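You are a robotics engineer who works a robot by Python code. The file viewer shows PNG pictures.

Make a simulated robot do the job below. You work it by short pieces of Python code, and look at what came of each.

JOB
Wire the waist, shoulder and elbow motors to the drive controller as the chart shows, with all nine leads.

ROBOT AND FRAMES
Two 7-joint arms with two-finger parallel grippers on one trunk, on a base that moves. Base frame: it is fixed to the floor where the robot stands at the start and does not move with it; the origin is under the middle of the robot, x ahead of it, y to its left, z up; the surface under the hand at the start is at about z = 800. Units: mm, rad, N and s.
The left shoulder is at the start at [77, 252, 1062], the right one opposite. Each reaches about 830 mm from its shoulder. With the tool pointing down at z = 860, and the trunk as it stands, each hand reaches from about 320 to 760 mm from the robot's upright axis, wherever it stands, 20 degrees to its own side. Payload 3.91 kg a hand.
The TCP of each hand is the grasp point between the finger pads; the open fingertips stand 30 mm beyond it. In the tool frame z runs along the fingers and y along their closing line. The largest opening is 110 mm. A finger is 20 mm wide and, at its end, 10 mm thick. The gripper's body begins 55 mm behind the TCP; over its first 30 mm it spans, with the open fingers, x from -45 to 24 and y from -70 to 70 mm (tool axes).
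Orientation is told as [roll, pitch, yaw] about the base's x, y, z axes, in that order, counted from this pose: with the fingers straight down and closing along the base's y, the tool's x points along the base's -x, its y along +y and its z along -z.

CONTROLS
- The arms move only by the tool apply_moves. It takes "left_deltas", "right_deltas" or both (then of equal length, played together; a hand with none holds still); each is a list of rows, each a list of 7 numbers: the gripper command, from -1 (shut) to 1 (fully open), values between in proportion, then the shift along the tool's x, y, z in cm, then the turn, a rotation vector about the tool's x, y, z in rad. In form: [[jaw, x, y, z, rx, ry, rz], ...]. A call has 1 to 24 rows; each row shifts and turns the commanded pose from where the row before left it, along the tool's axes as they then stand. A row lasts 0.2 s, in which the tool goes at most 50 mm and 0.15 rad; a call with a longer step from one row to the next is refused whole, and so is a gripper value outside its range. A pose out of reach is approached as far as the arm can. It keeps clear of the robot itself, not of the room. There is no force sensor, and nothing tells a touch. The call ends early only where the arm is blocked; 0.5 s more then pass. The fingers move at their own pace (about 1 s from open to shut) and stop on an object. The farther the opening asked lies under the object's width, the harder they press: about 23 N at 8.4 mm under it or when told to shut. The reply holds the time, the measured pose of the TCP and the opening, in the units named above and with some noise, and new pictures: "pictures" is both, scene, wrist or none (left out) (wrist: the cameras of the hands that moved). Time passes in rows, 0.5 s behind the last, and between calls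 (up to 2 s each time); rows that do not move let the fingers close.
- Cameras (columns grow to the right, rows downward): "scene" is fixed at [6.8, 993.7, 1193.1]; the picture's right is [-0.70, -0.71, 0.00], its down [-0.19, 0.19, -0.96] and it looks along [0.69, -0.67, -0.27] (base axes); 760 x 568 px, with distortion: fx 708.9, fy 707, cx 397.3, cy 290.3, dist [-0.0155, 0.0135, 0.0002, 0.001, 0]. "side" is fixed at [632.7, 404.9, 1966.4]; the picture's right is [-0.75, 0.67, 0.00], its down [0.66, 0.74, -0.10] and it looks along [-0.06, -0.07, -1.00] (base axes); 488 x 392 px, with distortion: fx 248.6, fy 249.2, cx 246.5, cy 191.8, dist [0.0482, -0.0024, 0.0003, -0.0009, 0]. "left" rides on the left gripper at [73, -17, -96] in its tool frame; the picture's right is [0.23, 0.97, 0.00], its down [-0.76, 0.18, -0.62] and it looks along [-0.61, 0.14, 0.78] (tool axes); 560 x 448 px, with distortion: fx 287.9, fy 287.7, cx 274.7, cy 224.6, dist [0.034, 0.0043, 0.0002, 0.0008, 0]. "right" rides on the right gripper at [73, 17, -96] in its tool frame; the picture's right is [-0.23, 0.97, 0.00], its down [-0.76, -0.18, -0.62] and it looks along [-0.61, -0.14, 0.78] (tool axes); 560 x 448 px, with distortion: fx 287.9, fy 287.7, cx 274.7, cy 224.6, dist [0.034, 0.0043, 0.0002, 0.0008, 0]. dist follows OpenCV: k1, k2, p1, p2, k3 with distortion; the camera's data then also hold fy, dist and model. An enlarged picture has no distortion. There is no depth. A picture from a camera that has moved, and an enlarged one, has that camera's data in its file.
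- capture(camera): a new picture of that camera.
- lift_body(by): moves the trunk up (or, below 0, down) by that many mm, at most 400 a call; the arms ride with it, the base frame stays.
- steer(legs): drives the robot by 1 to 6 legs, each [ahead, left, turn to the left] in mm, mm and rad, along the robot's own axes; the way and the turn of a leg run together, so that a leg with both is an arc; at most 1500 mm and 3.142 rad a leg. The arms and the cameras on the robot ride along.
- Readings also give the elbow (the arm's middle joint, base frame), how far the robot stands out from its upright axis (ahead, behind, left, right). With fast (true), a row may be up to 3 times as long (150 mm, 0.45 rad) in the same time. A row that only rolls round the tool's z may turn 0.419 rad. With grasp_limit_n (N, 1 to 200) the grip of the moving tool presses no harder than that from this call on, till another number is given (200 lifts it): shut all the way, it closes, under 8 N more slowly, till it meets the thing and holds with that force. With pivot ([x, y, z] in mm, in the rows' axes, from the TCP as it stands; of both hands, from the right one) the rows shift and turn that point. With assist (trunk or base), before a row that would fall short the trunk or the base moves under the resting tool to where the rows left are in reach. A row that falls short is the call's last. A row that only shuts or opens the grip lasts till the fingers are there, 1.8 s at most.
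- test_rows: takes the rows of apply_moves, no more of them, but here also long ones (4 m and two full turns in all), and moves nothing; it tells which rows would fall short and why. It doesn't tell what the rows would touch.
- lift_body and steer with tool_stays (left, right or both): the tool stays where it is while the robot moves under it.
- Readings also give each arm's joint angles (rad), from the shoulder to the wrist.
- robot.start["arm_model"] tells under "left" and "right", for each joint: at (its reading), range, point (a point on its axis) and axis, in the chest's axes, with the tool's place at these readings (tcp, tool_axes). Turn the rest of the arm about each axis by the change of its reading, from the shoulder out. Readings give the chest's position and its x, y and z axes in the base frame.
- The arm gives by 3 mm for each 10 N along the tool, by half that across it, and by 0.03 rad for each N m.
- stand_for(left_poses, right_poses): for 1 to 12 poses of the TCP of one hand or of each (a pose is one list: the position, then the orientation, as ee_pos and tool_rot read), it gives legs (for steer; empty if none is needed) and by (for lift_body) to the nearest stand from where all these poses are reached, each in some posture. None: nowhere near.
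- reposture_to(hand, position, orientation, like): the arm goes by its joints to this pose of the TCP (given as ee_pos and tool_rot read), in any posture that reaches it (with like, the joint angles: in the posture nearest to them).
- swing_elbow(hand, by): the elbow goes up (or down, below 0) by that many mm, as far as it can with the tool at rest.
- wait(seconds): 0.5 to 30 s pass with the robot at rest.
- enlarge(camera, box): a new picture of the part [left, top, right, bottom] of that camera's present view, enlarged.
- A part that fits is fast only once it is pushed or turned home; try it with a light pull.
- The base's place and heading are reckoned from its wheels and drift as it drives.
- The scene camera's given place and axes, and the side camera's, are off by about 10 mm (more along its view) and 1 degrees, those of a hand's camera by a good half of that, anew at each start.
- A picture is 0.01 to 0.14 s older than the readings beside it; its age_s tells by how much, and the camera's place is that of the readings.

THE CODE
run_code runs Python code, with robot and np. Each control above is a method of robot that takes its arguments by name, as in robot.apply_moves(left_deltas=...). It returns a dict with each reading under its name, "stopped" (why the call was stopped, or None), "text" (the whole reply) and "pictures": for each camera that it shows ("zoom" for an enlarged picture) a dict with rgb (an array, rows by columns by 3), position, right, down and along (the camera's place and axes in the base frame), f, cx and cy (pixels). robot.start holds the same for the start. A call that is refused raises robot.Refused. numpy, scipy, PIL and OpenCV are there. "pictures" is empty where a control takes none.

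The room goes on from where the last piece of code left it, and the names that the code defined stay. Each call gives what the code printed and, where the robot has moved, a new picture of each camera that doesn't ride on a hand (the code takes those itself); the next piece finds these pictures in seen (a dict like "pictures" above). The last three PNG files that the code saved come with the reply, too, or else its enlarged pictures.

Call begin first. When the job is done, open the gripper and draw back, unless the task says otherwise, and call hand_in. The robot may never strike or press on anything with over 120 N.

Request:
begin()

```text
The code runs in /workdir/runs/start0.
clock: 0.0
left_ee_pos: [301.9, 381.3, 1197.4]
left_tool_rot: [0.0, -0.001, 0.002]
left_width: 110.0
left_joint angles: [0.831, 2.203, 0.403, 1.923, 2.438, -1.894, 0.552]
left_elbow: [49.3, 513.4, 1265.3]
right_ee_pos: [479.7, -6.8, 1094.4]
right_tool_rot: [-0.001, 0.002, 0.0]
right_width: 109.9
right_joint angles: [2.412, 0.161, -1.255, 1.438, 1.815, -1.955, 1.368]
right_elbow: [392.9, -276.4, 1160.3]
trunk travel left (down, up): [-325.0, 189.0]
robot x, y, heading: [-0.5, 0.8, 0.003]
stands out: [525.0, 311.0, 595.0, 348.0]
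chest position: [60.4, -0.5, 1072.1]
chest axes: [[0.8457, 0.0, -0.5337], [0.0, 1.0, 0.0], [0.5337, 0.0, 0.8457]]
at 0 s; pictures: scene, side
```

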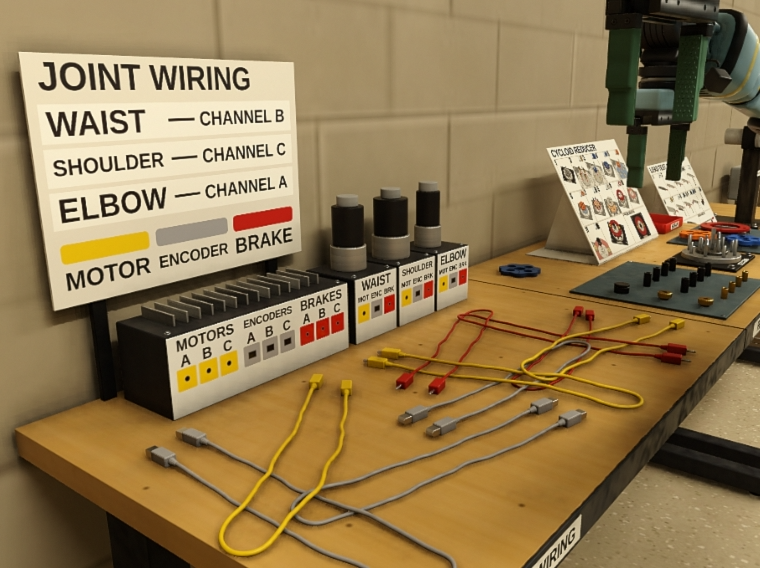

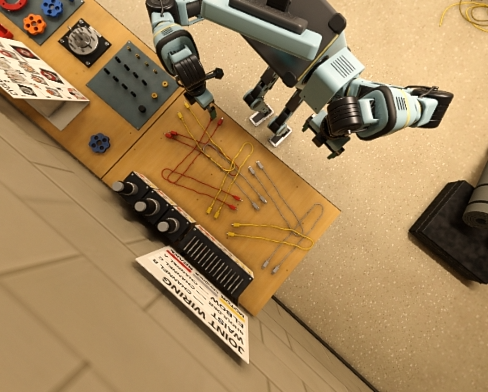

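```python
import numpy as np, cv2
from PIL import Image
print(robot.start.keys())
print(robot.start['arm_model'])
def save(p,name):
    Image.fromarray(p['rgb']).save(name)
r=robot.capture(camera='left'); print(r['text']); save(r['pictures']['left'],'l.png')
print({k:v for k,v in r['pictures']['left'].items() if k!='rgb'})
r=robot.capture(camera='right'); save(r['pictures']['right'],'r.png')
r=robot.enlarge(camera='side',box=[140,90,350,310]); save(r['pictures']['zoom'],'z.png')
print({k:v for k,v in r['pictures']['zoom'].items() if k!='rgb'}, r['pictures']['zoom']['rgb'].shape)
```

```text
dict_keys(['stopped', 'text', 'clock', 'left_ee_pos', 'left_tool_rot', 'left_width', 'left_joint angles', 'left_elbow', 'right_ee_pos', 'right_tool_rot', 'right_width', 'right_joint angles', 'right_elbow', 'trunk travel left (down, up)', 'robot x, y, heading', 'stands out', 'chest position', 'chest axes', 'pictures', 'arm_model'])
{'left': {'at': [0.8306, 2.20173, 0.403, 1.9237, 2.43892, -1.89403, 0.5517], 'range': [[-1.15192, 2.96706], [-0.40143, 2.56563], [-2.56563, 2.56563], [0.03491, 2.51327], [-2.86234, 2.86234], [-2.00713, 2.00713], [-3.00197, 3.00197]], 'point': [[20.0, 182.0, 0.0], [20.0, 252.0, 0.0], [-23.5, 332.6, 39.7], [-113.3, 513.8, 159.2], [-71.1, 485.3, 248.5], [36.1, 381.7, 394.8], [65.5, 381.7, 348.3]], 'axis': [[0.0, -1.0, 0.0], [0.6745, 0.0, 0.7383], [0.4355, -0.8075, -0.3979], [0.8129, 0.5427, -0.2114], [-0.5133, 0.4962, -0.7002], [-0.4426, -0.8521, -0.2794], [-0.5341, 0.0003, 0.8454]], 'slides': [False, False, False, False, False, False, False], 'tcp': [137.6, 381.6, 234.1], 'tool_axes': [[-0.8454, -0.0009, -0.5341], [-0.0006, 1.0, -0.0007], [0.5341, -0.0003, -0.8454]]}, 'right': {'at': [2.41239, 0.16144, -1.25454, 1.43815, 1.81462, -1.95407, 1.36851], 'range':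 [[-1.15192, 2.96706], [-0.40143, 2.56563], [-2.56563, 2.56563], [0.03491, 2.51327], [-2.86234, 2.86234], [-2.00713, 2.00713], [-3.00197, 3.00197]], 'point': [[20.0, -182.0, 0.0], [20.0, -252.0, 0.0], [85.7, -268.0, 73.5], [235.0, -277.4, 254.6], [250.9, -196.5, 316.0], [242.1, -6.8, 402.9], [271.5, -6.8, 356.4]], 'axis': [[0.0, -1.0, 0.0], [0.7457, 0.0, -0.6663], [0.6576, -0.1607, 0.736], [-0.742, -0.307, 0.596], [-0.042, 0.9085, 0.4157], [0.8285, -0.2009, 0.5227], [0.5336, 0.0, -0.8457]], 'slides': [False, False, False, False, False, False, False], 'tcp': [343.5, -6.8, 242.2], 'tool_axes': [[-0.8457, 0.0, -0.5336], [0.0001, 1.0, 0.0], [0.5336, 0.0, -0.8457]]}}
taken
{'position': array([ 229. ,  364.1, 1294.2]), 'right': array([-2.273e-01,  9.738e-01,  8.000e-04]), 'down': array([0.762 , 0.1774, 0.6228]), 'along': array([ 0.6063,  0.1421, -0.7824]), 'f': 287.9, 'cx': 274.7, 'cy': 224.6, 'fy': 287.7, 'dist': array([0.034 , 0.0043, 0.0002, 0.0008, 0.    ]), 'model': 'radial', 'age_s': 0.116}
{'position': array([ 632.7,  404.9, 1966.4]), 'right': array([-0.746,  0.666,  0.   ]), 'down': array([ 0.6629,  0.7425, -0.0957]), 'along': array([-0.0637, -0.0714, -0.9954]), 'f': 447.6, 'cx': 246.4, 'cy': 181.5, 'age_s': 0.122} (392, 488, 3)
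at 0 s; pictures: l.png, r.png, z.png
```

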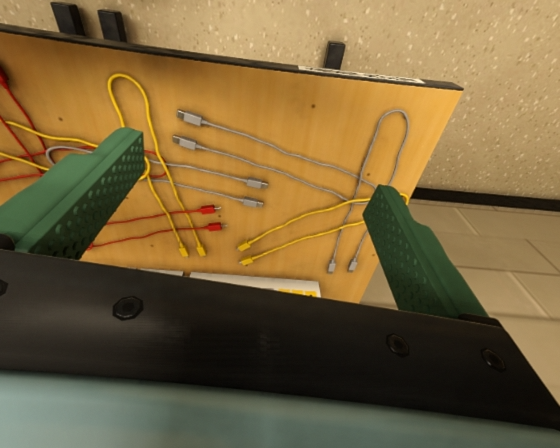

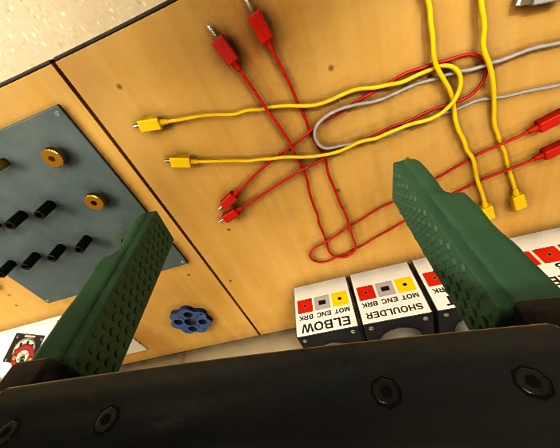

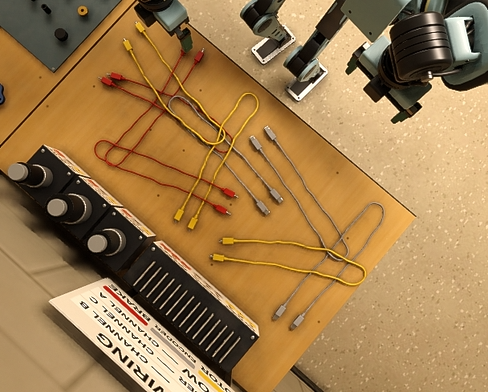

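```python
r=robot.enlarge(camera='scene',box=[160,270,360,420]); save(r['pictures']['zoom'],'z1.png')
r=robot.enlarge(camera='scene',box=[340,230,490,345]); save(r['pictures']['zoom'],'z2.png')
r=robot.enlarge(camera='scene',box=[350,290,710,470]); save(r['pictures']['zoom'],'z3.png')
```

```text
at 0 s; pictures: z1.png, z2.png, z3.png
```

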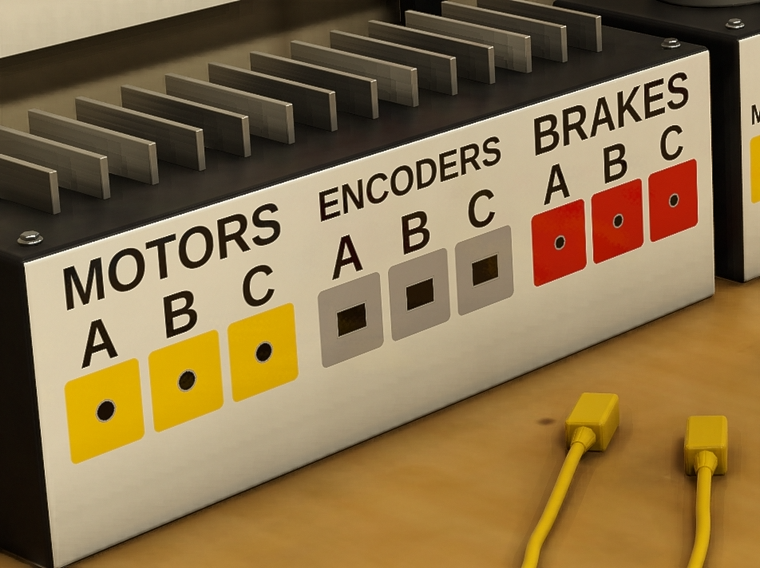

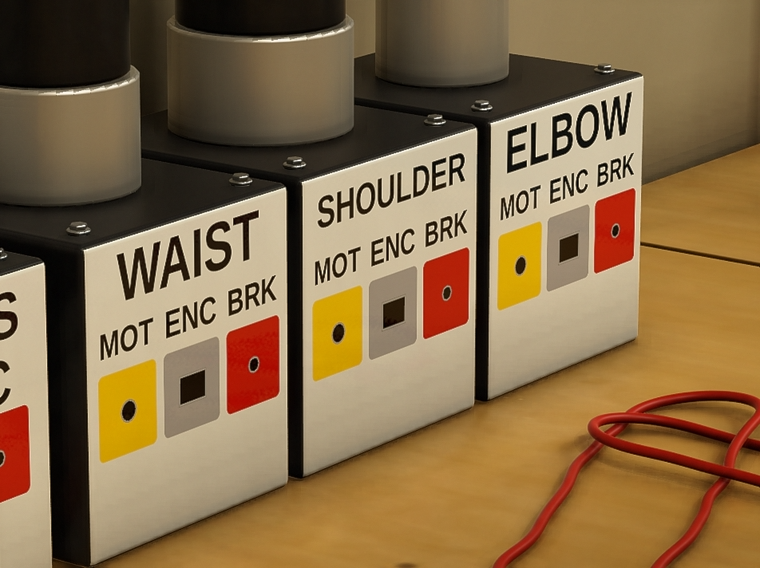

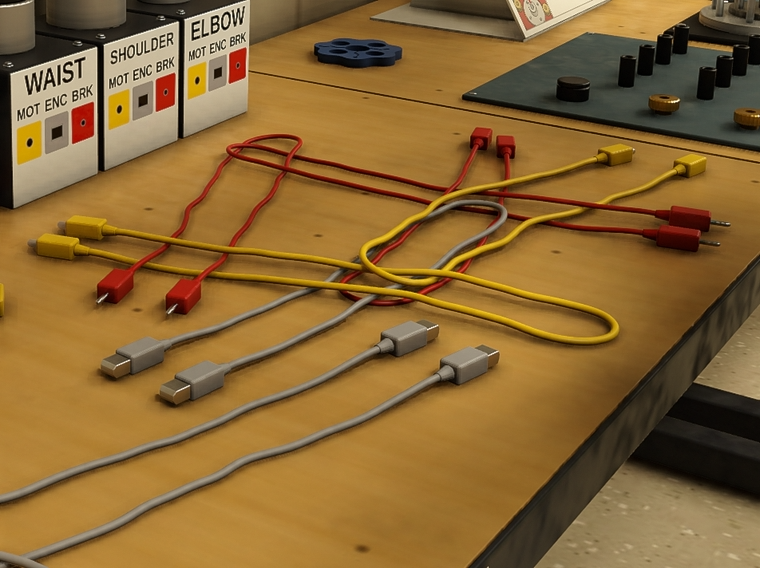

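```python
from scipy.spatial.transform import Rotation as Rot
np.set_printoptions(precision=2,suppress=True,linewidth=150)
R0=np.diag([-1.,1,-1])
def rpy2R(r): return Rot.from_euler('xyz',r).as_matrix()@R0
def R2rpy(R): return Rot.from_matrix(R@R0).as_euler('xyz')
def camK(p):
    return np.array([[p['f'],0,p['cx']],[0,p.get('fy',p['f']),p['cy']],[0,0,1.]]), np.array(p.get('dist',np.zeros(5)),float)
def camR(p):
    M=np.array([p['right'],p['down'],p['along']],float).T
    u,s,vt=np.linalg.svd(M); return u@vt
def ray(p,uv):
    K,d=camK(p)
    x=cv2.undistortPoints(np.array(uv,float).reshape(-1,1,2),K,d).reshape(-1,2)
    v=np.c_[x,np.ones(len(x))]@camR(p).T
    v/=np.linalg.norm(v,axis=1)[:,None]
    return np.array(p['position'],float),v
def onz(p,uv,z):
    o,v=ray(p,uv); return o+v*((z-o[2])/v[:,2])[:,None]
def proj(p,P):
    K,d=camK(p); X=(np.array(P,float).reshape(-1,3)-p['position'])@camR(p)
    return cv2.projectPoints(X,np.zeros(3),np.zeros(3),K,d)[0].reshape(-1,2)
def tri(obs):
    A=np.zeros((3,3));b=np.zeros(3)
    for p,uv in obs:
        o,v=ray(p,uv);v=v[0];M=np.eye(3)-np.outer(v,v);A+=M;b+=M@o
    X=np.linalg.solve(A,b)
    return X,[proj(p,X)[0]-uv for p,uv in obs]
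S=robot.start['pictures']
sc=S['scene']; sd=S['side']
print(onz(sc,[[174,419],[348,348],[357,345],[397,327],[437,311],[467,299],[15,430]],800))
print(onz(sd,[[341,211],[255,315],[102,181],[182,88]],800))
pr=robot.capture(camera='right')['pictures']['right']
pl=robot.capture(camera='left')['pictures']['left']
print(tri([(sc,[467,299]),(pr,[295,288])]))
print(tri([(sc,[447,281]),(pr,[340,298])]))
print(tri([(sc,[406,296]),(pr,[404,284])]))
print(tri([(sc,[678,323]),(pr,[148,124])]))
print(tri([(sc,[573,418]),(pl,[189,118])]))
print(onz(pl,[[463,89],[357,303],[0,26]],800))
```

```text
[[774.21 628.81 800.  ]
 [814.95 308.75 800.  ]
 [815.31 289.43 800.  ]
 [834.63 180.5  800.  ]
 [848.68  62.89 800.  ]
 [860.63 -37.19 800.  ]
 [880.87 780.75 800.  ]]
[[ 289.74  680.62  800.  ]
 [ 895.52  756.41  800.  ]
 [1026.01 -164.26  800.  ]
 [ 455.08 -263.65  800.  ]]
(array([883.89, -59.44, 795.22]), [array([-1.8 , -2.25]), array([-1.1, -2.6])])
(array([861.21,  26.73, 852.8 ]), [array([-1.5 , -2.22]), array([-1.14, -2.63])])
(array([854.43, 141.89, 847.52]), [array([-1.25, -1.96]), array([-1.13, -2.2 ])])
(array([ 503.7 , -187.27,  799.92]), [array([0.26, 0.04]), array([0.26, 0.27])])
(array([428.79, 261.37, 793.74]), [array([4.07, 1.73]), array([0.88, 3.3 ])])
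[[279.96 679.57 800.  ]
 [831.7  740.15 800.  ]
 [357.97   7.07 800.  ]]
at 0 s; pictures: none, as the robot has not moved
```

```python
r=robot.enlarge(camera='side',box=[140,0,400,200]); z=r['pictures']['zoom']; save(z,'z1.png')
r=robot.enlarge(camera='scene',box=[560,0,760,200]); save(r['pictures']['zoom'],'z2.png')
r=robot.enlarge(camera='right',box=[200,0,560,288]); save(r['pictures']['zoom'],'z3.png')
print(onz(pl,[[334,42],[110,12],[66,5]],40))
print(onz(sd,[[258,100],[250,112],[283,133],[275,147],[290,135],[268,108]],0))
```

```text
[[ 318.93  608.67   40.  ]
 [ 418.49 -173.13   40.  ]
 [ 435.99 -312.12   40.  ]]
[[ -65.16 -235.11    0.  ]
 [  50.75 -203.83   -0.  ]
 [ -31.98  104.67    0.  ]
 [  93.83  146.77    0.  ]
 [ -62.92  154.68    0.  ]
 [ -81.14 -130.75    0.  ]]
at 0 s; pictures: z1.png, z2.png, z3.png
```

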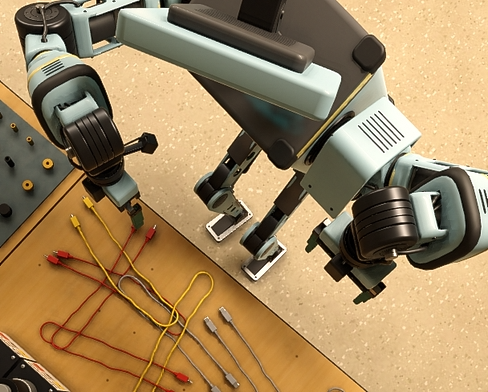

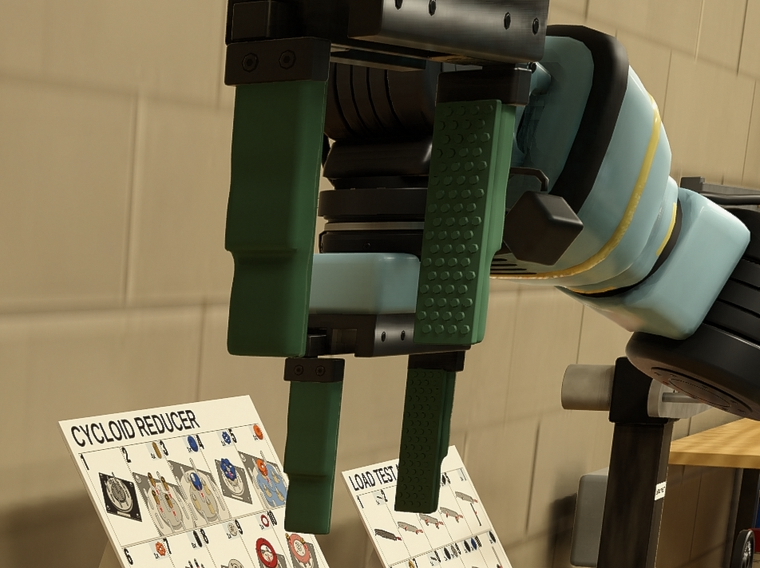

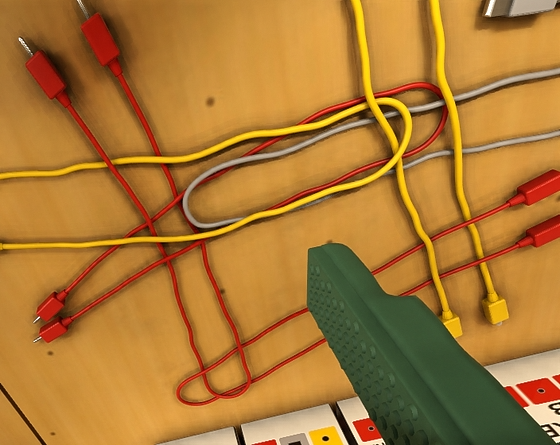

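```python
r=robot.steer(legs=[[0,0,0.119],[70,190,0]])
print(r['text'])
last=r
```

```text
clock: 3.2
left_ee_pos: [298.2, 610.5, 1197.5]
left_tool_rot: [0.0, -0.001, 0.125]
left_width: 110.0
left_joint angles: [0.831, 2.203, 0.403, 1.923, 2.438, -1.894, 0.552]
left_elbow: [30.4, 708.3, 1267.2]
right_ee_pos: [522.0, 246.4, 1095.8]
right_tool_rot: [0.0, -0.001, 0.123]
right_width: 109.9
right_joint angles: [2.412, 0.161, -1.255, 1.438, 1.815, -1.955, 1.368]
right_elbow: [472.3, -32.7, 1164.5]
trunk travel left (down, up): [-325.0, 189.0]
robot x, y, heading: [41.6, 188.3, 0.121]
stands out: [525.0, 311.0, 595.0, 348.0]
chest position: [105.7, 202.5, 1073.9]
chest axes: [[0.8394, 0.1035, -0.5336], [-0.1225, 0.9925, -0.0001], [0.5296, 0.0655, 0.8457]]
at 3 s; pictures: scene, side
```

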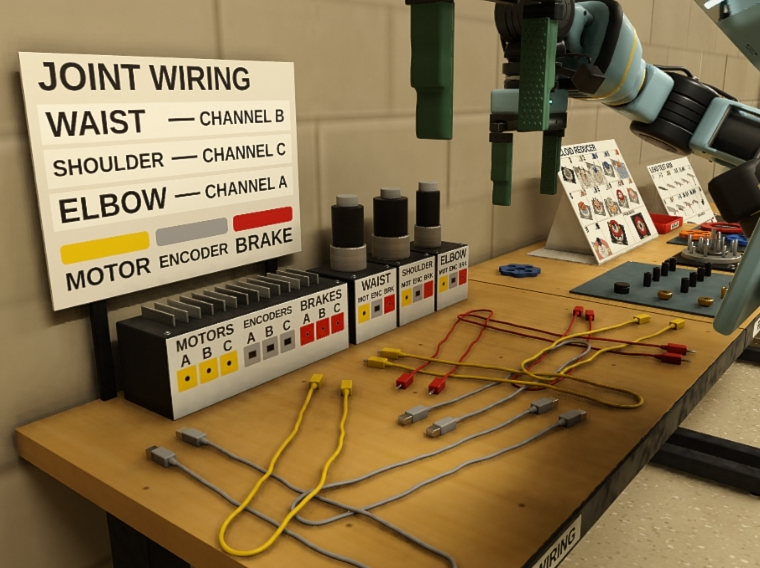

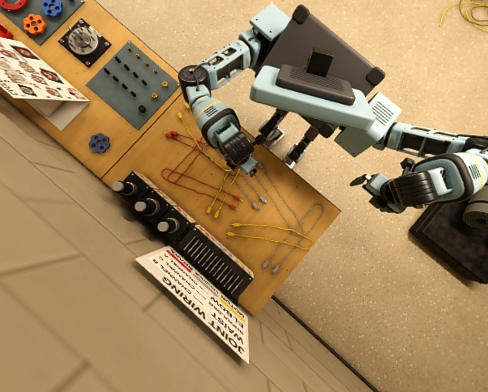

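```python
PSI=0.122
def Rt(yaw,tilt,roll=0.): return rpy2R([roll,-tilt,yaw])
def B(u,v,z): return np.array([u*np.cos(PSI)-v*np.sin(PSI),u*np.sin(PSI)+v*np.cos(PSI),z])
def toB(p): p=np.asarray(p,float); return np.stack([p[...,0]*np.cos(PSI)+p[...,1]*np.sin(PSI),-p[...,0]*np.sin(PSI)+p[...,1]*np.cos(PSI),p[...,2]],-1)
ST={'last':last}
def meas(h,r=None):
    r=r or ST['last']; return np.array(r[h+'_ee_pos'],float),rpy2R(r[h+'_tool_rot'])
CMD={h:meas(h) for h in('left','right')}
JAW={'left':1.,'right':1.}
def w2j(w): return float(np.clip(w/55.-1,-1,1))
def mkrows(p0,Ra,p1,Rb,j,v=40,w=0.13):
    rv=Rot.from_matrix(Ra.T@Rb).as_rotvec(); d=np.asarray(p1,float)-p0
    n=max(1,int(np.ceil(max(np.linalg.norm(d)/v,np.linalg.norm(rv)/w))))
    rows=[];R=Ra.copy()
    for i in range(n):
        rows.append([float(j)]+list(map(float,R.T@d/n/10))+list(map(float,rv/n)))
        R=R@Rot.from_rotvec(rv/n).as_matrix()
    return rows
def play(h,rows,**kw):
    p,R=CMD[h]
    for i in range(0,len(rows),24):
        ch=rows[i:i+24]
        r=robot.apply_moves(**{h+'_deltas':ch},**kw); ST['last']=r
        for row in ch:
            p=p+R@np.array(row[1:4])*10; R=R@Rot.from_rotvec(row[4:7]).as_matrix()
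        CMD[h]=(p,R); JAW[h]=ch[-1][0]
        if r['stopped']:
            CMD[h]=meas(h); print('STOPPED',r['stopped']); raise RuntimeError('stopped: '+str(r['stopped']))
    return r
def path(h,wps,jaw=None,v=40,w=0.13,**kw):
    j=JAW[h] if jaw is None else jaw
    p,R=CMD[h];rows=[]
    for q,Q in wps:
        Q=R if Q is None else Q; q=p if q is None else np.asarray(q,float)
        rows+=mkrows(p,R,q,Q,j,v,w);p,R=q,Q
    return play(h,rows,**kw)
def goto(h,p,R=None,**kw): return path(h,[(p,R)],**kw)
def status(h):
    p,R=meas(h);pc,Rc=CMD[h]
    print(h,'uvz',toB(p),'err',toB(p-pc),'rot err',np.round(Rot.from_matrix(R@Rc.T).as_rotvec(),4).tolist(),'w',ST['last'][h+'_width'],'q',ST['last'][h+'_joint angles'],'elb',toB(ST['last'][h+'_elbow']))
def test(h,wps):
    p,R=CMD[h];rows=[]
    for q,Q in wps:
        Q=R if Q is None else Q
        rows+=mkrows(p,R,q,Q,JAW[h],1000,1.0);p,R=np.asarray(q,float),Q
    return robot.test_rows(**{h+'_deltas':rows})['text']
print(toB(meas('right')[0]),toB(meas('left')[0]))
print(test('right',[(B(680,20,980),Rt(PSI,0.35)),(B(835,20,870),None),(B(835,-130,870),None),(B(835,200,870),None)]))
print(test('left',[(B(680,350,980),Rt(PSI,0.35)),(B(835,350,870),None),(B(835,500,870),None),(B(835,150,870),None)]))
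```

```text
[ 548.11  181.04 1095.8 ] [ 370.28  569.67 1197.5 ]
right hand would fall short: row 4 (row 4: the arm is stretched; short by 117.0 mm and 0.0 rad; no clear posture reaches the last pose from here; it does with the base 100.0 mm ahead and 0.0 to the left; with assist the robot looks for a place from which the rows are in reach)
left hand would fall short: row 2, 3, 4 (row 2: joint 2 at its end (1 is at the shoulder); short by 189.0 mm and 0.0 rad; no clear posture reaches the last pose from here; it does with the base 71.0 mm ahead and -71.0 to the left; with assist the robot looks for a place from which the rows are in reach)
at 3 s; pictures: scene, side
```

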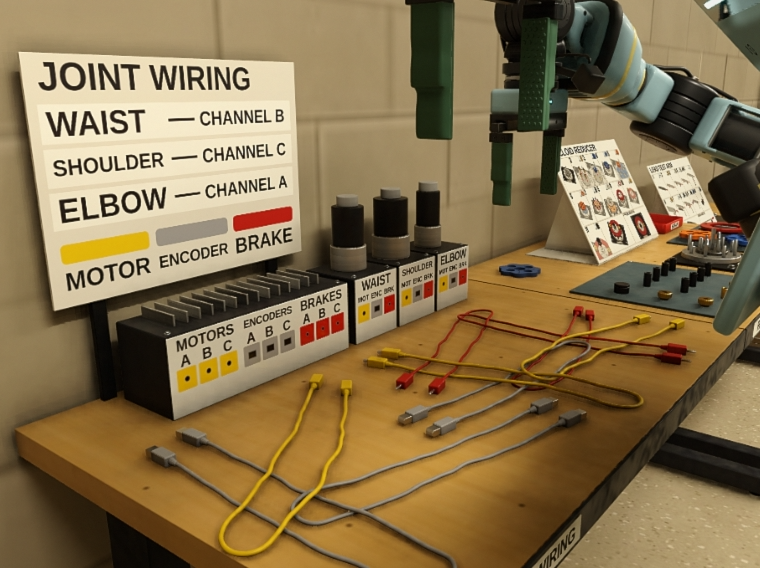

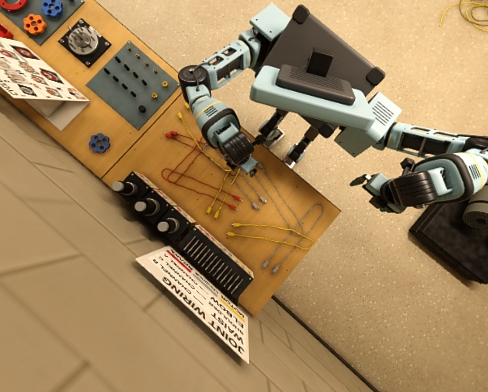

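```python
from scipy.optimize import least_squares
AM=robot.start['arm_model']
def chest(r=None):
    r=r or ST['last']; M=np.array(r['chest axes'],float).T; u,s,vt=np.linalg.svd(M)
    return np.array(r['chest position'],float),u@vt
def fk(h,q,ch=None,full=False):
    m=AM[h]; cp,cR=ch or chest(); R=np.eye(3);t=np.zeros(3);pts=[]
    for i in range(7):
        a=np.array(m['axis'][i]);a=a/np.linalg.norm(a);c=np.array(m['point'][i])
        pts.append(cp+cR@(R@c+t))
        Q=Rot.from_rotvec(a*(q[i]-m['at'][i])).as_matrix()
        t=t+R@(c-Q@c);R=R@Q
    p=cp+cR@(R@np.array(m['tcp'])+t); Rr=cR@R@np.array(m['tool_axes']).T
    return (p,Rr,np.array(pts)) if full else (p,Rr)
for h in('left','right'):
    p,R,pts=fk(h,ST['last'][h+'_joint angles'],full=True); print(p-meas(h)[0],np.abs(R-meas(h)[1]).max()); print(toB(pts))
    print(np.linalg.norm(pts[3]-pts[1]),np.linalg.norm(pts[5]-pts[3]),np.linalg.norm(p-pts[5]))
def ik(h,p,R,q0,ch=None,wq=1.0):
    rg=np.array(AM[h]['range']);mid=rg.mean(1);hw=(rg[:,1]-rg[:,0])/2
    def f(q):
        a,A=fk(h,q,ch)
        return np.r_[a-p,300*Rot.from_matrix(A@R.T).as_rotvec(),wq*np.abs((q-mid)/hw)**3*2]
    s=least_squares(f,np.clip(q0,rg[:,0]+.01,rg[:,1]-.01),bounds=(rg[:,0],rg[:,1]),max_nfev=60)
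    return s.x,np.linalg.norm(s.fun[:6])
rng=np.random.default_rng(0)
for h,tp in(('left',B(700,400,950)),('right',B(700,0,950))):
    rg=np.array(AM[h]['range'])
    for k in range(8):
        q,e=ik(h,tp,Rt(PSI,.35),rng.uniform(rg[:,0],rg[:,1]))
        if e<1: print(h,q,round(e,2),toB(fk(h,q,full=True)[2][3]))
```

```text
[0.29 0.43 1.31] 0.0012105239201970323
[[ 146.33  370.14 1063.2 ]
 [ 146.27  440.14 1063.19]
 [ 130.55  520.66 1120.06]
 [ 118.11  701.69 1269.24]
 [ 201.45  673.28 1322.29]
 [ 370.29  569.9  1388.88]
 [ 370.41  569.98 1333.86]]
334.14483386699277 308.67155697142573 190.07038170182494
[ 1.    0.72 -0.68] 0.0020424655203883707
[[ 146.62    6.14 1063.25]
 [ 146.67  -63.86 1063.26]
 [ 241.49  -79.73 1090.33]
 [ 464.44  -88.84 1163.73]
 [ 510.59   -7.87 1207.09]
 [ 549.38  181.92 1285.14]
 [ 549.37  181.84 1230.13]]
334.202514961667 308.6545996034132 190.0169729261062
left [-0.62  2.51  1.2   1.57 -1.54  1.22 -2.21] 0.03 [ 414.71  614.19 1159.65]
left [ 2.27  0.67 -1.57  1.57 -1.74  1.44 -2.23] 0.01 [ 423.35  623.11 1100.64]
left [ 2.27  0.67 -1.57  1.57 -1.74  1.44 -2.23] 0.01 [ 423.35  623.11 1100.64]
right [-0.65  2.56  1.23  1.56 -1.56  1.24 -2.17] 0.03 [ 424.45 -223.94 1157.58]
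right [-0.66  2.55  1.26  1.56  1.57 -1.26  0.98] 0.03 [ 425.16 -225.17 1153.3 ]
right [ 2.28  0.62 -1.58  1.56 -1.74  1.44 -2.18] 0.01 [ 432.69 -231.88 1103.95]
right [ 2.22  0.62 -1.5   1.56  1.35 -1.49  0.95] 0.01 [ 434.57 -231.56 1089.36]
at 3 s; pictures: none, as the robot has not moved
```

```python
TILT=0.436
r=goto('right',B(560,-60,1050),Rt(PSI,TILT)); status('right')
def repost(h,p,R,like=None):
    kw={} if like is None else {'like':list(map(float,like))}
    r=robot.reposture_to(hand=h,position=list(map(float,p)),orientation=list(map(float,R2rpy(R))),**kw); ST['last']=r; CMD[h]=(np.array(p,float),R); status(h)
    if r['stopped']: print('STOPPED',r['stopped']); CMD[h]=meas(h)
    return r
q,e=ik('left',B(560,480,1080),Rt(PSI,TILT),[2.22,0.62,-1.5,1.56,1.35,-1.49,0.95]); print(q,e)
r=repost('left',B(560,480,1080),Rt(PSI,TILT),q)
print(r['text'])
```

```text
right uvz [ 558.73  -60.14 1048.7 ] err [-1.27 -0.14 -1.3 ] rot err [-0.0014, 0.0039, -0.0024] w 109.9 q [2.459, 0.979, -1.443, 2.108, 1.541, -1.637, 1.127] elb [ 343.16 -322.86 1136.1 ]
[ 2.43  1.06 -1.31  2.04  1.57 -1.73  0.97] 0.012332182563549425
left uvz [ 559.93  480.43 1079.3 ] err [-0.07  0.43 -0.7 ] rot err [-0.0027, -0.0003, -0.0043] w 110.0 q [2.367, 1.047, -1.227, 2.04, 1.557, -1.761, 0.972] elb [ 327.43  714.06 1118.3 ]
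clock: 9.3
left_ee_pos: [497.3, 545.0, 1079.3]
left_tool_rot: [-0.003, -0.436, 0.119]
left_width: 110.0
left_joint angles: [2.367, 1.047, -1.227, 2.04, 1.557, -1.761, 0.972]
left_elbow: [238.1, 748.6, 1118.3]
right_ee_pos: [562.7, 8.1, 1048.6]
right_tool_rot: [-0.002, -0.432, 0.119]
right_width: 109.9
right_joint angles: [2.499, 0.979, -1.484, 2.105, 1.555, -1.62, 1.127]
right_elbow: [377.9, -279.8, 1141.2]
trunk travel left (down, up): [-325.0, 189.0]
robot x, y, heading: [41.6, 188.5, 0.121]
stands out: [514.0, 311.0, 599.0, 578.0]
chest position: [105.0, 201.7, 1073.9]
chest axes: [[0.8396, 0.1036, -0.5332], [-0.1225, 0.9925, 0.0], [0.5292, 0.0654, 0.846]]
at 9 s; pictures: scene, side
```

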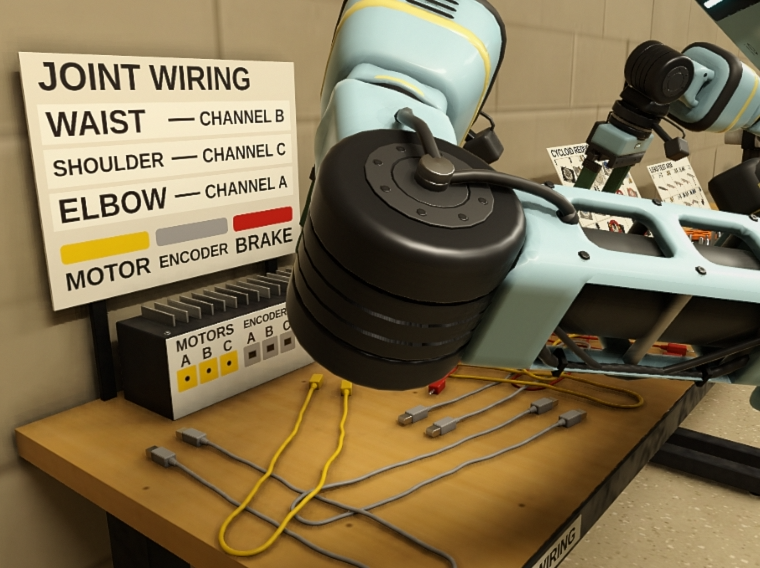

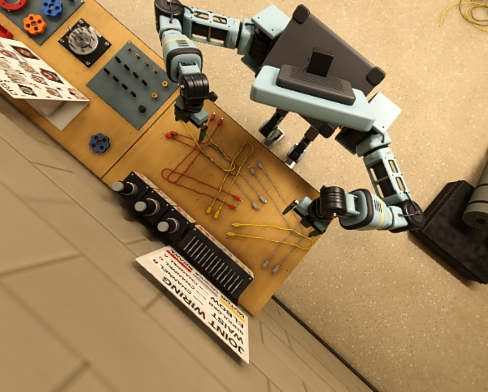

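```python
r=robot.steer(legs=[[40,0,0]]); ST['last']=r
for h in('left','right'): CMD[h]=meas(h)
print(r['robot x, y, heading'])
for i in range(4):
    r=robot.wait(seconds=0.5); ST['last']=r
    print(r['right_ee_pos'],r['right_tool_rot'],r['left_ee_pos'],r['left_tool_rot'],r['chest position'],r['robot x, y, heading'])
    c=robot.capture(camera='right'); p=c['pictures']['right']; print('   ',p['position'],p['along'].tolist(),list(c.keys()))
goto('right',B(700,-20,940),Rt(PSI,TILT)); status('right')
goto('left',B(700,400,940),Rt(PSI,TILT)); status('left')
def cap(h): return robot.capture(camera=h)['pictures'][h]
def zoom(h,box): return robot.enlarge(camera=h,box=[int(round(b)) for b in box])['pictures']['zoom']
def savef(p,name): Image.fromarray(p['rgb'][::-1,::-1]).save(name)
save(cap('right'),'r.png'); save(cap('left'),'l.png')
```

```text
[86.1, 197.5, 0.122]
[603.3, 12.4, 1048.9] [-0.002, -0.432, 0.119] [537.9, 550.0, 1080.0] [-0.003, -0.436, 0.119] [143.9, 206.5, 1073.8] [86.3, 197.5, 0.122]
    [ 496.    17.5 1105.6] [0.89, -0.0367, -0.4544] ['stopped', 'text', 'taken', 'pictures']
[603.2, 12.4, 1049.0] [-0.002, -0.432, 0.119] [537.8, 550.0, 1080.1] [-0.003, -0.436, 0.119] [143.8, 206.5, 1073.8] [86.3, 197.5, 0.122]
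    [ 495.9   17.5 1105.7] [0.8901, -0.0366, -0.4542] ['stopped', 'text', 'taken', 'pictures']
[603.2, 12.4, 1049.0] [-0.002, -0.432, 0.119] [537.8, 550.0, 1080.1] [-0.003, -0.436, 0.119] [143.8, 206.5, 1073.8] [86.3, 197.5, 0.122]
    [ 495.9   17.5 1105.7] [0.8901, -0.0366, -0.4542] ['stopped', 'text', 'taken', 'pictures']
[603.2, 12.4, 1049.0] [-0.002, -0.432, 0.119] [537.8, 550.0, 1080.1] [-0.003, -0.436, 0.119] [143.8, 206.5, 1073.8] [86.3, 197.5, 0.122]
    [ 495.9   17.5 1105.7] [0.8901, -0.0366, -0.4542] ['stopped', 'text', 'taken', 'pictures']
right uvz [702.26 -19.41 942.3 ] err [2.26 0.59 2.3 ] rot err [-0.0034, 0.0056, -0.0033] w 109.9 q [2.295, 0.759, -1.614, 1.817, 1.318, -1.4, 1.087] elb [ 443.62 -273.42 1094.7 ]
left uvz [699.92 399.49 939.7 ] err [-0.08 -0.51 -0.3 ] rot err [-0.0029, 0.0017, -0.0023] w 110.0 q [2.161, 0.771, -1.414, 1.827, 1.251, -1.508, 1.04] elb [ 445.46  652.84 1062.4 ]
at 15 s; pictures: scene, side, r.png, l.png
```

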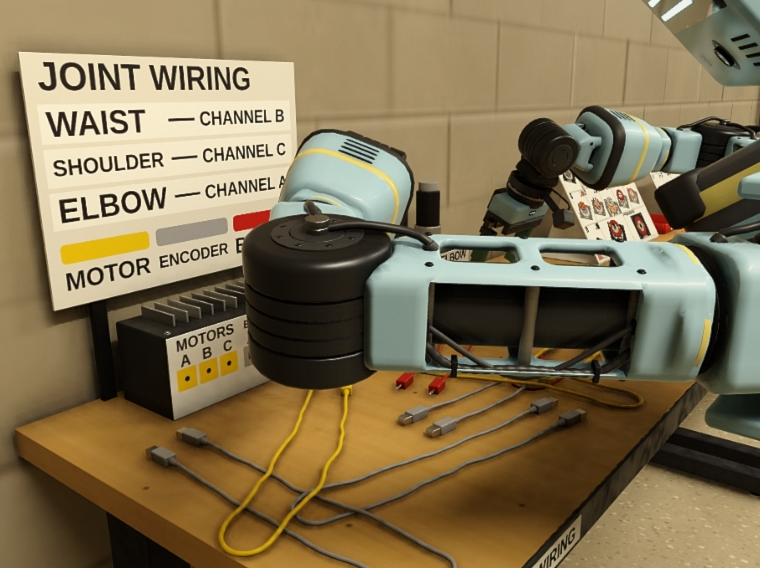

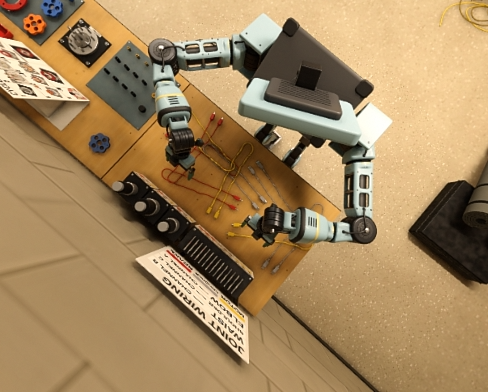

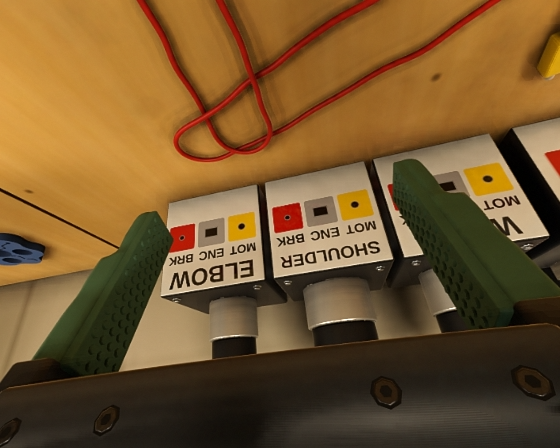

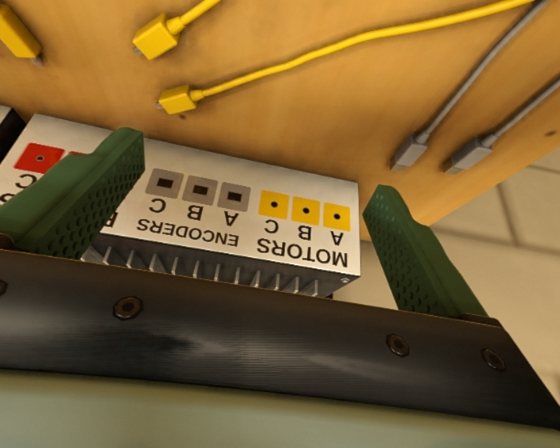

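```python
import time
pr=cap('right');pl=cap('left')
def onu(p,uv,u):
    o,v=ray(p,uv); n=B(1,0,0); return o+v*((u-o@n)/(v@n))[:,None]
print(toB(onu(pr,[[182,238],[211,232],[241,226],[287,217],[320,211],[354,204],[447,186],[487,179],[167,201],[489,134]],858)))
print(toB(onu(pl,[[39,158],[165,183],[200,190],[234,197],[274,204],[306,210],[337,216],[358,183],[35,113]],858)))
print(toB(onz(pr,[[167,201],[489,134]],800)),toB(onz(pl,[[358,183],[35,113]],800)))
t=time.time();z=zoom('right',[274,174,367,249]);print(time.time()-t,{k:v for k,v in z.items() if k!='rgb'},z['rgb'].shape); save(z,'z1.png')
z=zoom('left',[210,165,303,240]); save(z,'z2.png')
z=zoom('left',[120,0,260,112]); save(z,'z3.png')
```

```text
[[ 858.   -148.89  857.65]
 [ 858.   -115.42  856.9 ]
 [ 858.    -81.65  856.4 ]
 [ 858.    -31.72  855.89]
 [ 858.      2.58  856.06]
 [ 858.     36.77  855.32]
 [ 858.    123.18  854.67]
 [ 858.    156.88  855.18]
 [ 858.   -170.82  805.13]
 [ 858.    177.58  805.77]]
[[858.   192.75 836.83]
 [858.   306.91 837.05]
 [858.   342.   837.24]
 [858.   377.46 837.71]
 [858.   420.64 836.78]
 [858.   456.53 836.54]
 [858.   492.34 836.56]
 [858.   518.82 785.59]
 [858.   168.27 785.87]]
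[[ 864.96 -175.29  800.  ]
 [ 865.86  182.98  800.  ]] [[840.02 509.52 800.  ]
 [840.35 182.61 800.  ]]
0.8363699913024902 {'position': array([592.2,  70.2, 997.9]), 'right': array([0.09, 0.99, 0.09]), 'down': array([ 0.45, -0.13,  0.88]), 'along': array([ 0.89, -0.04, -0.46]), 'f': 1711.3, 'cx': 8.9, 'cy': 300.5, 'age_s': 0.115} (445, 560, 3)
at 15 s; pictures: z1.png, z2.png, z3.png
```

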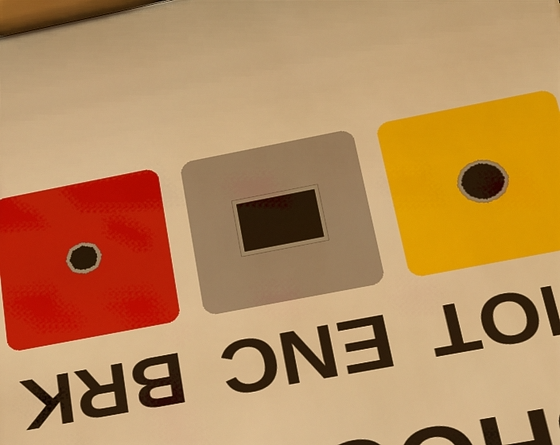

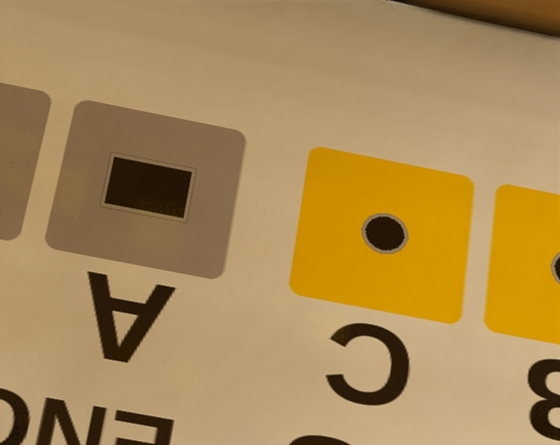

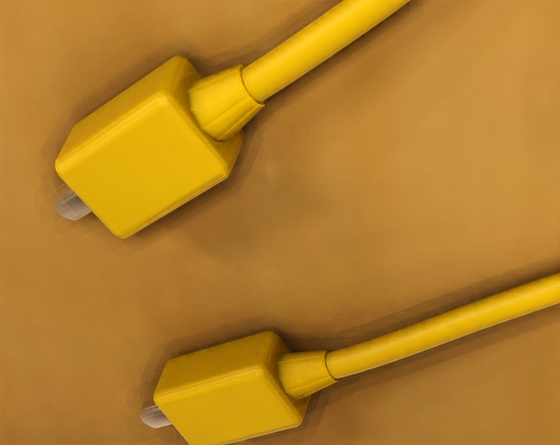

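```python
SK={}
for nm,v0 in(('E',-115.4),('S',2.6),('W',122.)):
    for t,dv in(('b',-34),('e',0),('m',34)): SK[nm+t]=B(863,v0+dv,852)
for t,v0 in(('m',448),('e',340),('b',232)):
    for ch,dv in(('A',34),('B',0),('C',-34)): SK[ch+t]=B(842,v0+dv,848)
CORR={'left':np.zeros(6),'right':np.zeros(6)}
def fix(p,h,c=None):
    c=CORR[h] if c is None else c
    R=camR(p); q=dict(p); q['position']=np.array(p['position'])+R@c[:3]; R2=R@Rot.from_rotvec(c[3:]).as_matrix()
    q['right'],q['down'],q['along']=R2.T; return q
def rect(p,O,ex,ey,half,res):
    hx,hy=(half,half) if np.isscalar(half) else half
    gx=np.arange(-hx,hx+1e-6,res);gy=np.arange(-hy,hy+1e-6,res)
    X,Y=np.meshgrid(gx,gy); P=O+X[...,None]*ex+Y[...,None]*ey
    C=(P.reshape(-1,3)-p['position'])@camR(p); K,d=camK(p)
    x=C[:,0]/C[:,2];y=C[:,1]/C[:,2];r2=x*x+y*y;k=1+d[0]*r2+d[1]*r2*r2
    xd=x*k+2*d[2]*x*y+d[3]*(r2+2*x*x);yd=y*k+d[2]*(r2+2*y*y)+2*d[3]*x*y
    mx=(K[0,0]*xd+K[0,2]);my=(K[1,1]*yd+K[1,2]);mx[C[:,2]<=1]=-10
    return cv2.remap(p['rgb'],mx.reshape(X.shape).astype(np.float32),my.reshape(X.shape).astype(np.float32),cv2.INTER_LINEAR,borderValue=(255,255,255)),P
EU,EV,EZ=B(1,0,0),B(0,1,0),B(0,0,1)
AREA={'m':38,'b':16,'e':126}
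def detect(p,name,half=20,dbg=None):
    res=.1; im,P=rect(p,SK[name],-EV,-EZ,half,res)
    g=im[...,0].astype(float); g=cv2.GaussianBlur(g,(0,0),1.0)
    ref=np.percentile(g,60); m=(g<0.62*ref).astype(np.uint8)
    n,lab,st,ce=cv2.connectedComponentsWithStats(m); best=None
    for i in range(1,n):
        x,y,w,hh,a=st[i]; A=a*res*res
        if not .65*AREA[name[1]]<A<1.45*AREA[name[1]]: continue
        if x<3 or y<3 or x+w>m.shape[1]-3 or y+hh>m.shape[0]-3: continue
        fill=a/(w*hh)
        if name[1]=='e':
            if fill<.86 or not 1.3<w/hh<1.8: continue
        elif not(.70<fill<.86 and .85<w/hh<1.18): continue
        d=np.linalg.norm(ce[i]-np.array(m.shape[::-1])/2)
        if best is None or d<best[0]: best=(d,ce[i],w*res,hh*res)
    if dbg: Image.fromarray(im).save(dbg)
    if best is None: return None
    X=P[0,0]+best[1][0]*res*(-EV)+best[1][1]*res*(-EZ)
    return proj(p,X)[0],X,best[2:]
OBS=[]
def observe(h,names,maxn=9,store=True):
    p=fix(cap(h),h); out=[]
    for nm in names:
        uv=proj(p,SK[nm])[0]
        if not(25<uv[0]<535 and 25<uv[1]<350) or (SK[nm]-p['position'])@p['along']<50: continue
        dist=np.linalg.norm(SK[nm]-p['position']); s=max(47,288*24/dist)
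        x0=np.clip(uv[0]-s,0,560-2*s);y0=np.clip(uv[1]-.8*s,0,448-1.6*s)
        z=zoom(h,[x0,y0,x0+2*s,y0+1.6*s]); d=detect(fix(z,h),nm)
        if d is None: continue
        zz={k:v for k,v in z.items() if k!='rgb'}
        if store: OBS.append((h,nm,zz,d[0]))
        out.append((nm,np.round(toB(d[1]-SK[nm])[1:],2).tolist(),np.round(d[2],1).tolist()))
    return out
def settle(t=0.5): ST['last']=robot.wait(seconds=t)
settle()
print(observe('right',list(SK)))
print(observe('left',list(SK)))
```

```text
[('Eb', [-2.71, 2.22], [5.0, 4.8]), ('Ee', [-2.2, 2.01], [13.9, 9.9]), ('Em', [-1.58, 1.8], [7.4, 7.3]), ('Sb', [-0.99, 1.43], [5.0, 5.0]), ('Se', [0.01, 1.21], [13.9, 9.7]), ('Sm', [1.08, 0.97], [7.5, 7.4]), ('Wm', [4.0, 0.13], [7.7, 7.5])]
[('Am', [4.23, -1.56], [7.2, 7.0]), ('Bm', [4.6, -1.57], [7.2, 7.1]), ('Cm', [5.06, -1.64], [7.2, 7.0]), ('Ae', [4.45, -1.71], [13.2, 9.2]), ('Be', [5.1, -1.74], [13.2, 9.2]), ('Ce', [5.79, -1.8], [13.3, 9.3]), ('Cb', [7.24, -1.93], [4.8, 4.7])]
at 16 s; pictures: scene, side, 058_zoom.png, 059_zoom.png, 060_zoom.png
```

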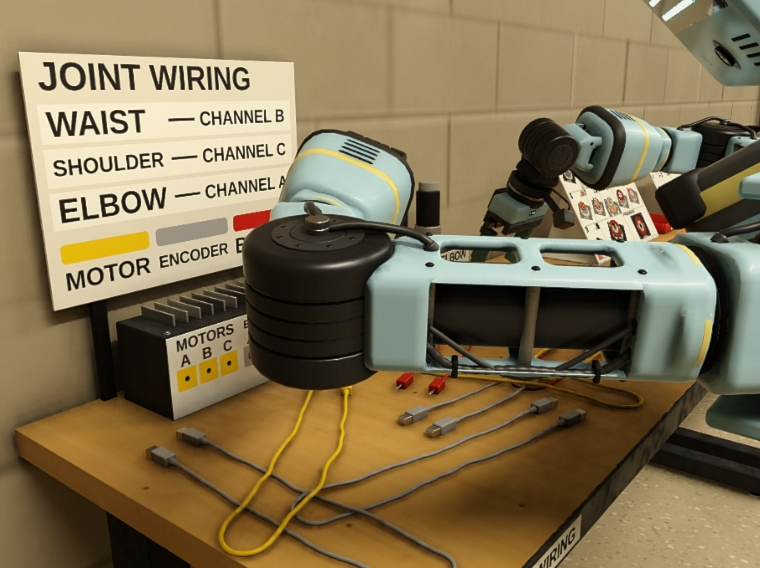

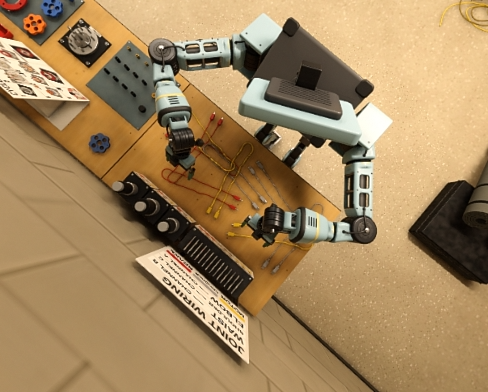

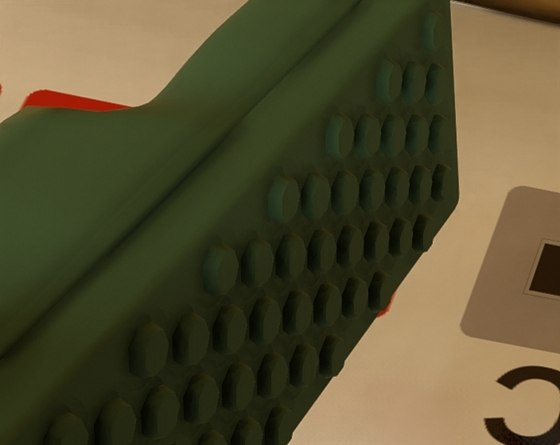

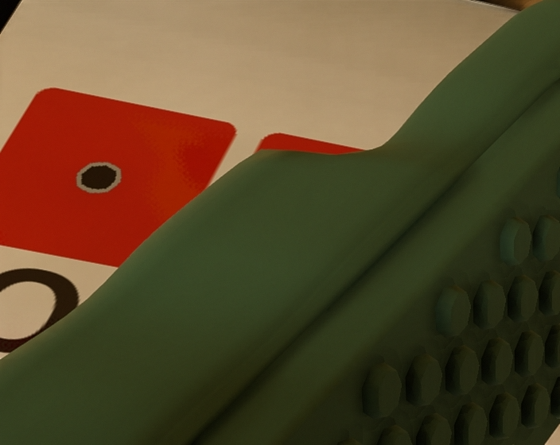

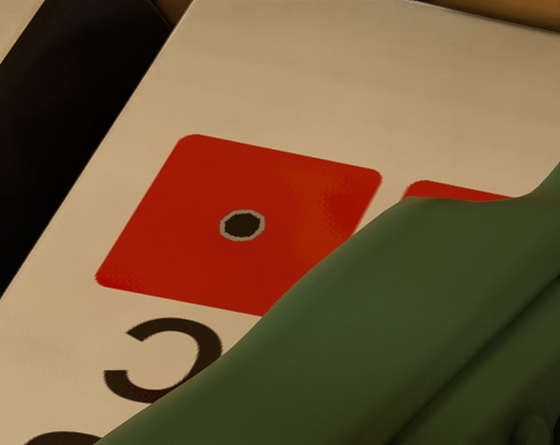

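```python
for (u,v,z,y,t,ro) in [(765,-70,895,0,.436,0),(765,70,895,0,.436,0),(740,120,905,-.55,.436,0),(740,120,905,.3,.436,0),(700,0,915,0,.1,0),(760,0,940,0,.75,0),(740,0,930,0,.436,.4),(740,-20,930,0,.436,-.4),(740,-150,910,.6,.436,0)]:
    goto('right',B(u,v,z),Rt(PSI+y,t,ro)); settle()
    print((u,v,z,y,t,ro),[(a,b) for a,b,c in observe('right',list(SK))])
goto('right',B(650,-100,980),Rt(PSI,TILT))
save(cap('right'),'r.png')
```

```text
(765, -70, 895, 0, 0.436, 0) [('Eb', [-2.21, 4.14]), ('Ee', [-0.99, 3.89]), ('Em', [0.38, 3.67]), ('Sb', [2.13, 3.27]), ('Wb', [7.25, 2.4])]
(765, 70, 895, 0, 0.436, 0) [('Eb', [-11.68, 4.09]), ('Ee', [-11.0, 3.85]), ('Se', [-8.05, 2.89]), ('Sm', [-6.62, 2.6]), ('Wb', [-6.15, 2.19]), ('We', [-4.22, 1.91]), ('Cb', [11.45, 15.29])]
(740, 120, 905, -0.55, 0.436, 0) [('Wb', [-15.41, -1.27]), ('Cb', [14.15, 12.97])]
(740, 120, 905, 0.3, 0.436, 0) [('Sb', [-9.38, 2.38]), ('Se', [-8.36, 2.19]), ('Wb', [-7.33, 1.55]), ('We', [-5.85, 1.33]), ('Wm', [-4.18, 1.09]), ('Be', [8.91, 13.49]), ('Bb', [10.53, 14.21]), ('Cb', [11.75, 14.41])]
(700, 0, 915, 0, 0.1, 0) [('Eb', [-2.29, 3.13]), ('Ee', [-2.11, 2.92]), ('Em', [-1.86, 2.67]), ('Sb', [-1.8, 2.28]), ('Se', [-1.15, 2.05]), ('Sm', [-0.39, 1.81]), ('Wb', [-0.99, 1.41])]
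(760, 0, 940, 0, 0.75, 0) [('Eb', [-9.62, 0.18]), ('Ee', [-8.15, -0.07]), ('Em', [-6.62, -0.33]), ('Sb', [-4.58, -0.75]), ('Se', [-2.6, -1.0]), ('Sm', [-0.43, -1.28]), ('Wb', [1.07, -1.67]), ('We', [3.7, -1.93]), ('Wm', [6.46, -2.2])]
(740, 0, 930, 0, 0.436, 0.4) [('Eb', [-7.11, 0.85]), ('Sb', [-4.56, -0.43]), ('Se', [-3.27, -0.8]), ('Sm', [-1.87, -1.17]), ('Wb', [-1.5, -1.75]), ('We', [0.33, -2.08]), ('Wm', [2.3, -2.48]), ('Ce', [5.82, 12.18]), ('Ab', [5.21, 12.59]), ('Bb', [5.85, 12.96]), ('Cb', [6.75, 13.31])]
(740, -20, 930, 0, 0.436, -0.4) [('Eb', [-3.32, 1.67]), ('Ee', [-2.29, 1.49]), ('Em', [-1.27, 1.28]), ('Sb', [0.01, 0.94]), ('Se', [1.46, 0.77]), ('Wb', [3.59, 0.22])]
(740, -150, 910, 0.6, 0.436, 0) [('Eb', [7.66, 4.04]), ('Ee', [8.84, 3.82]), ('Em', [10.19, 3.63]), ('Sb', [11.83, 3.27]), ('Sm', [15.43, 2.86]), ('Ab', [6.32, 15.98])]
at 35 s; pictures: scene, side, r.png
```

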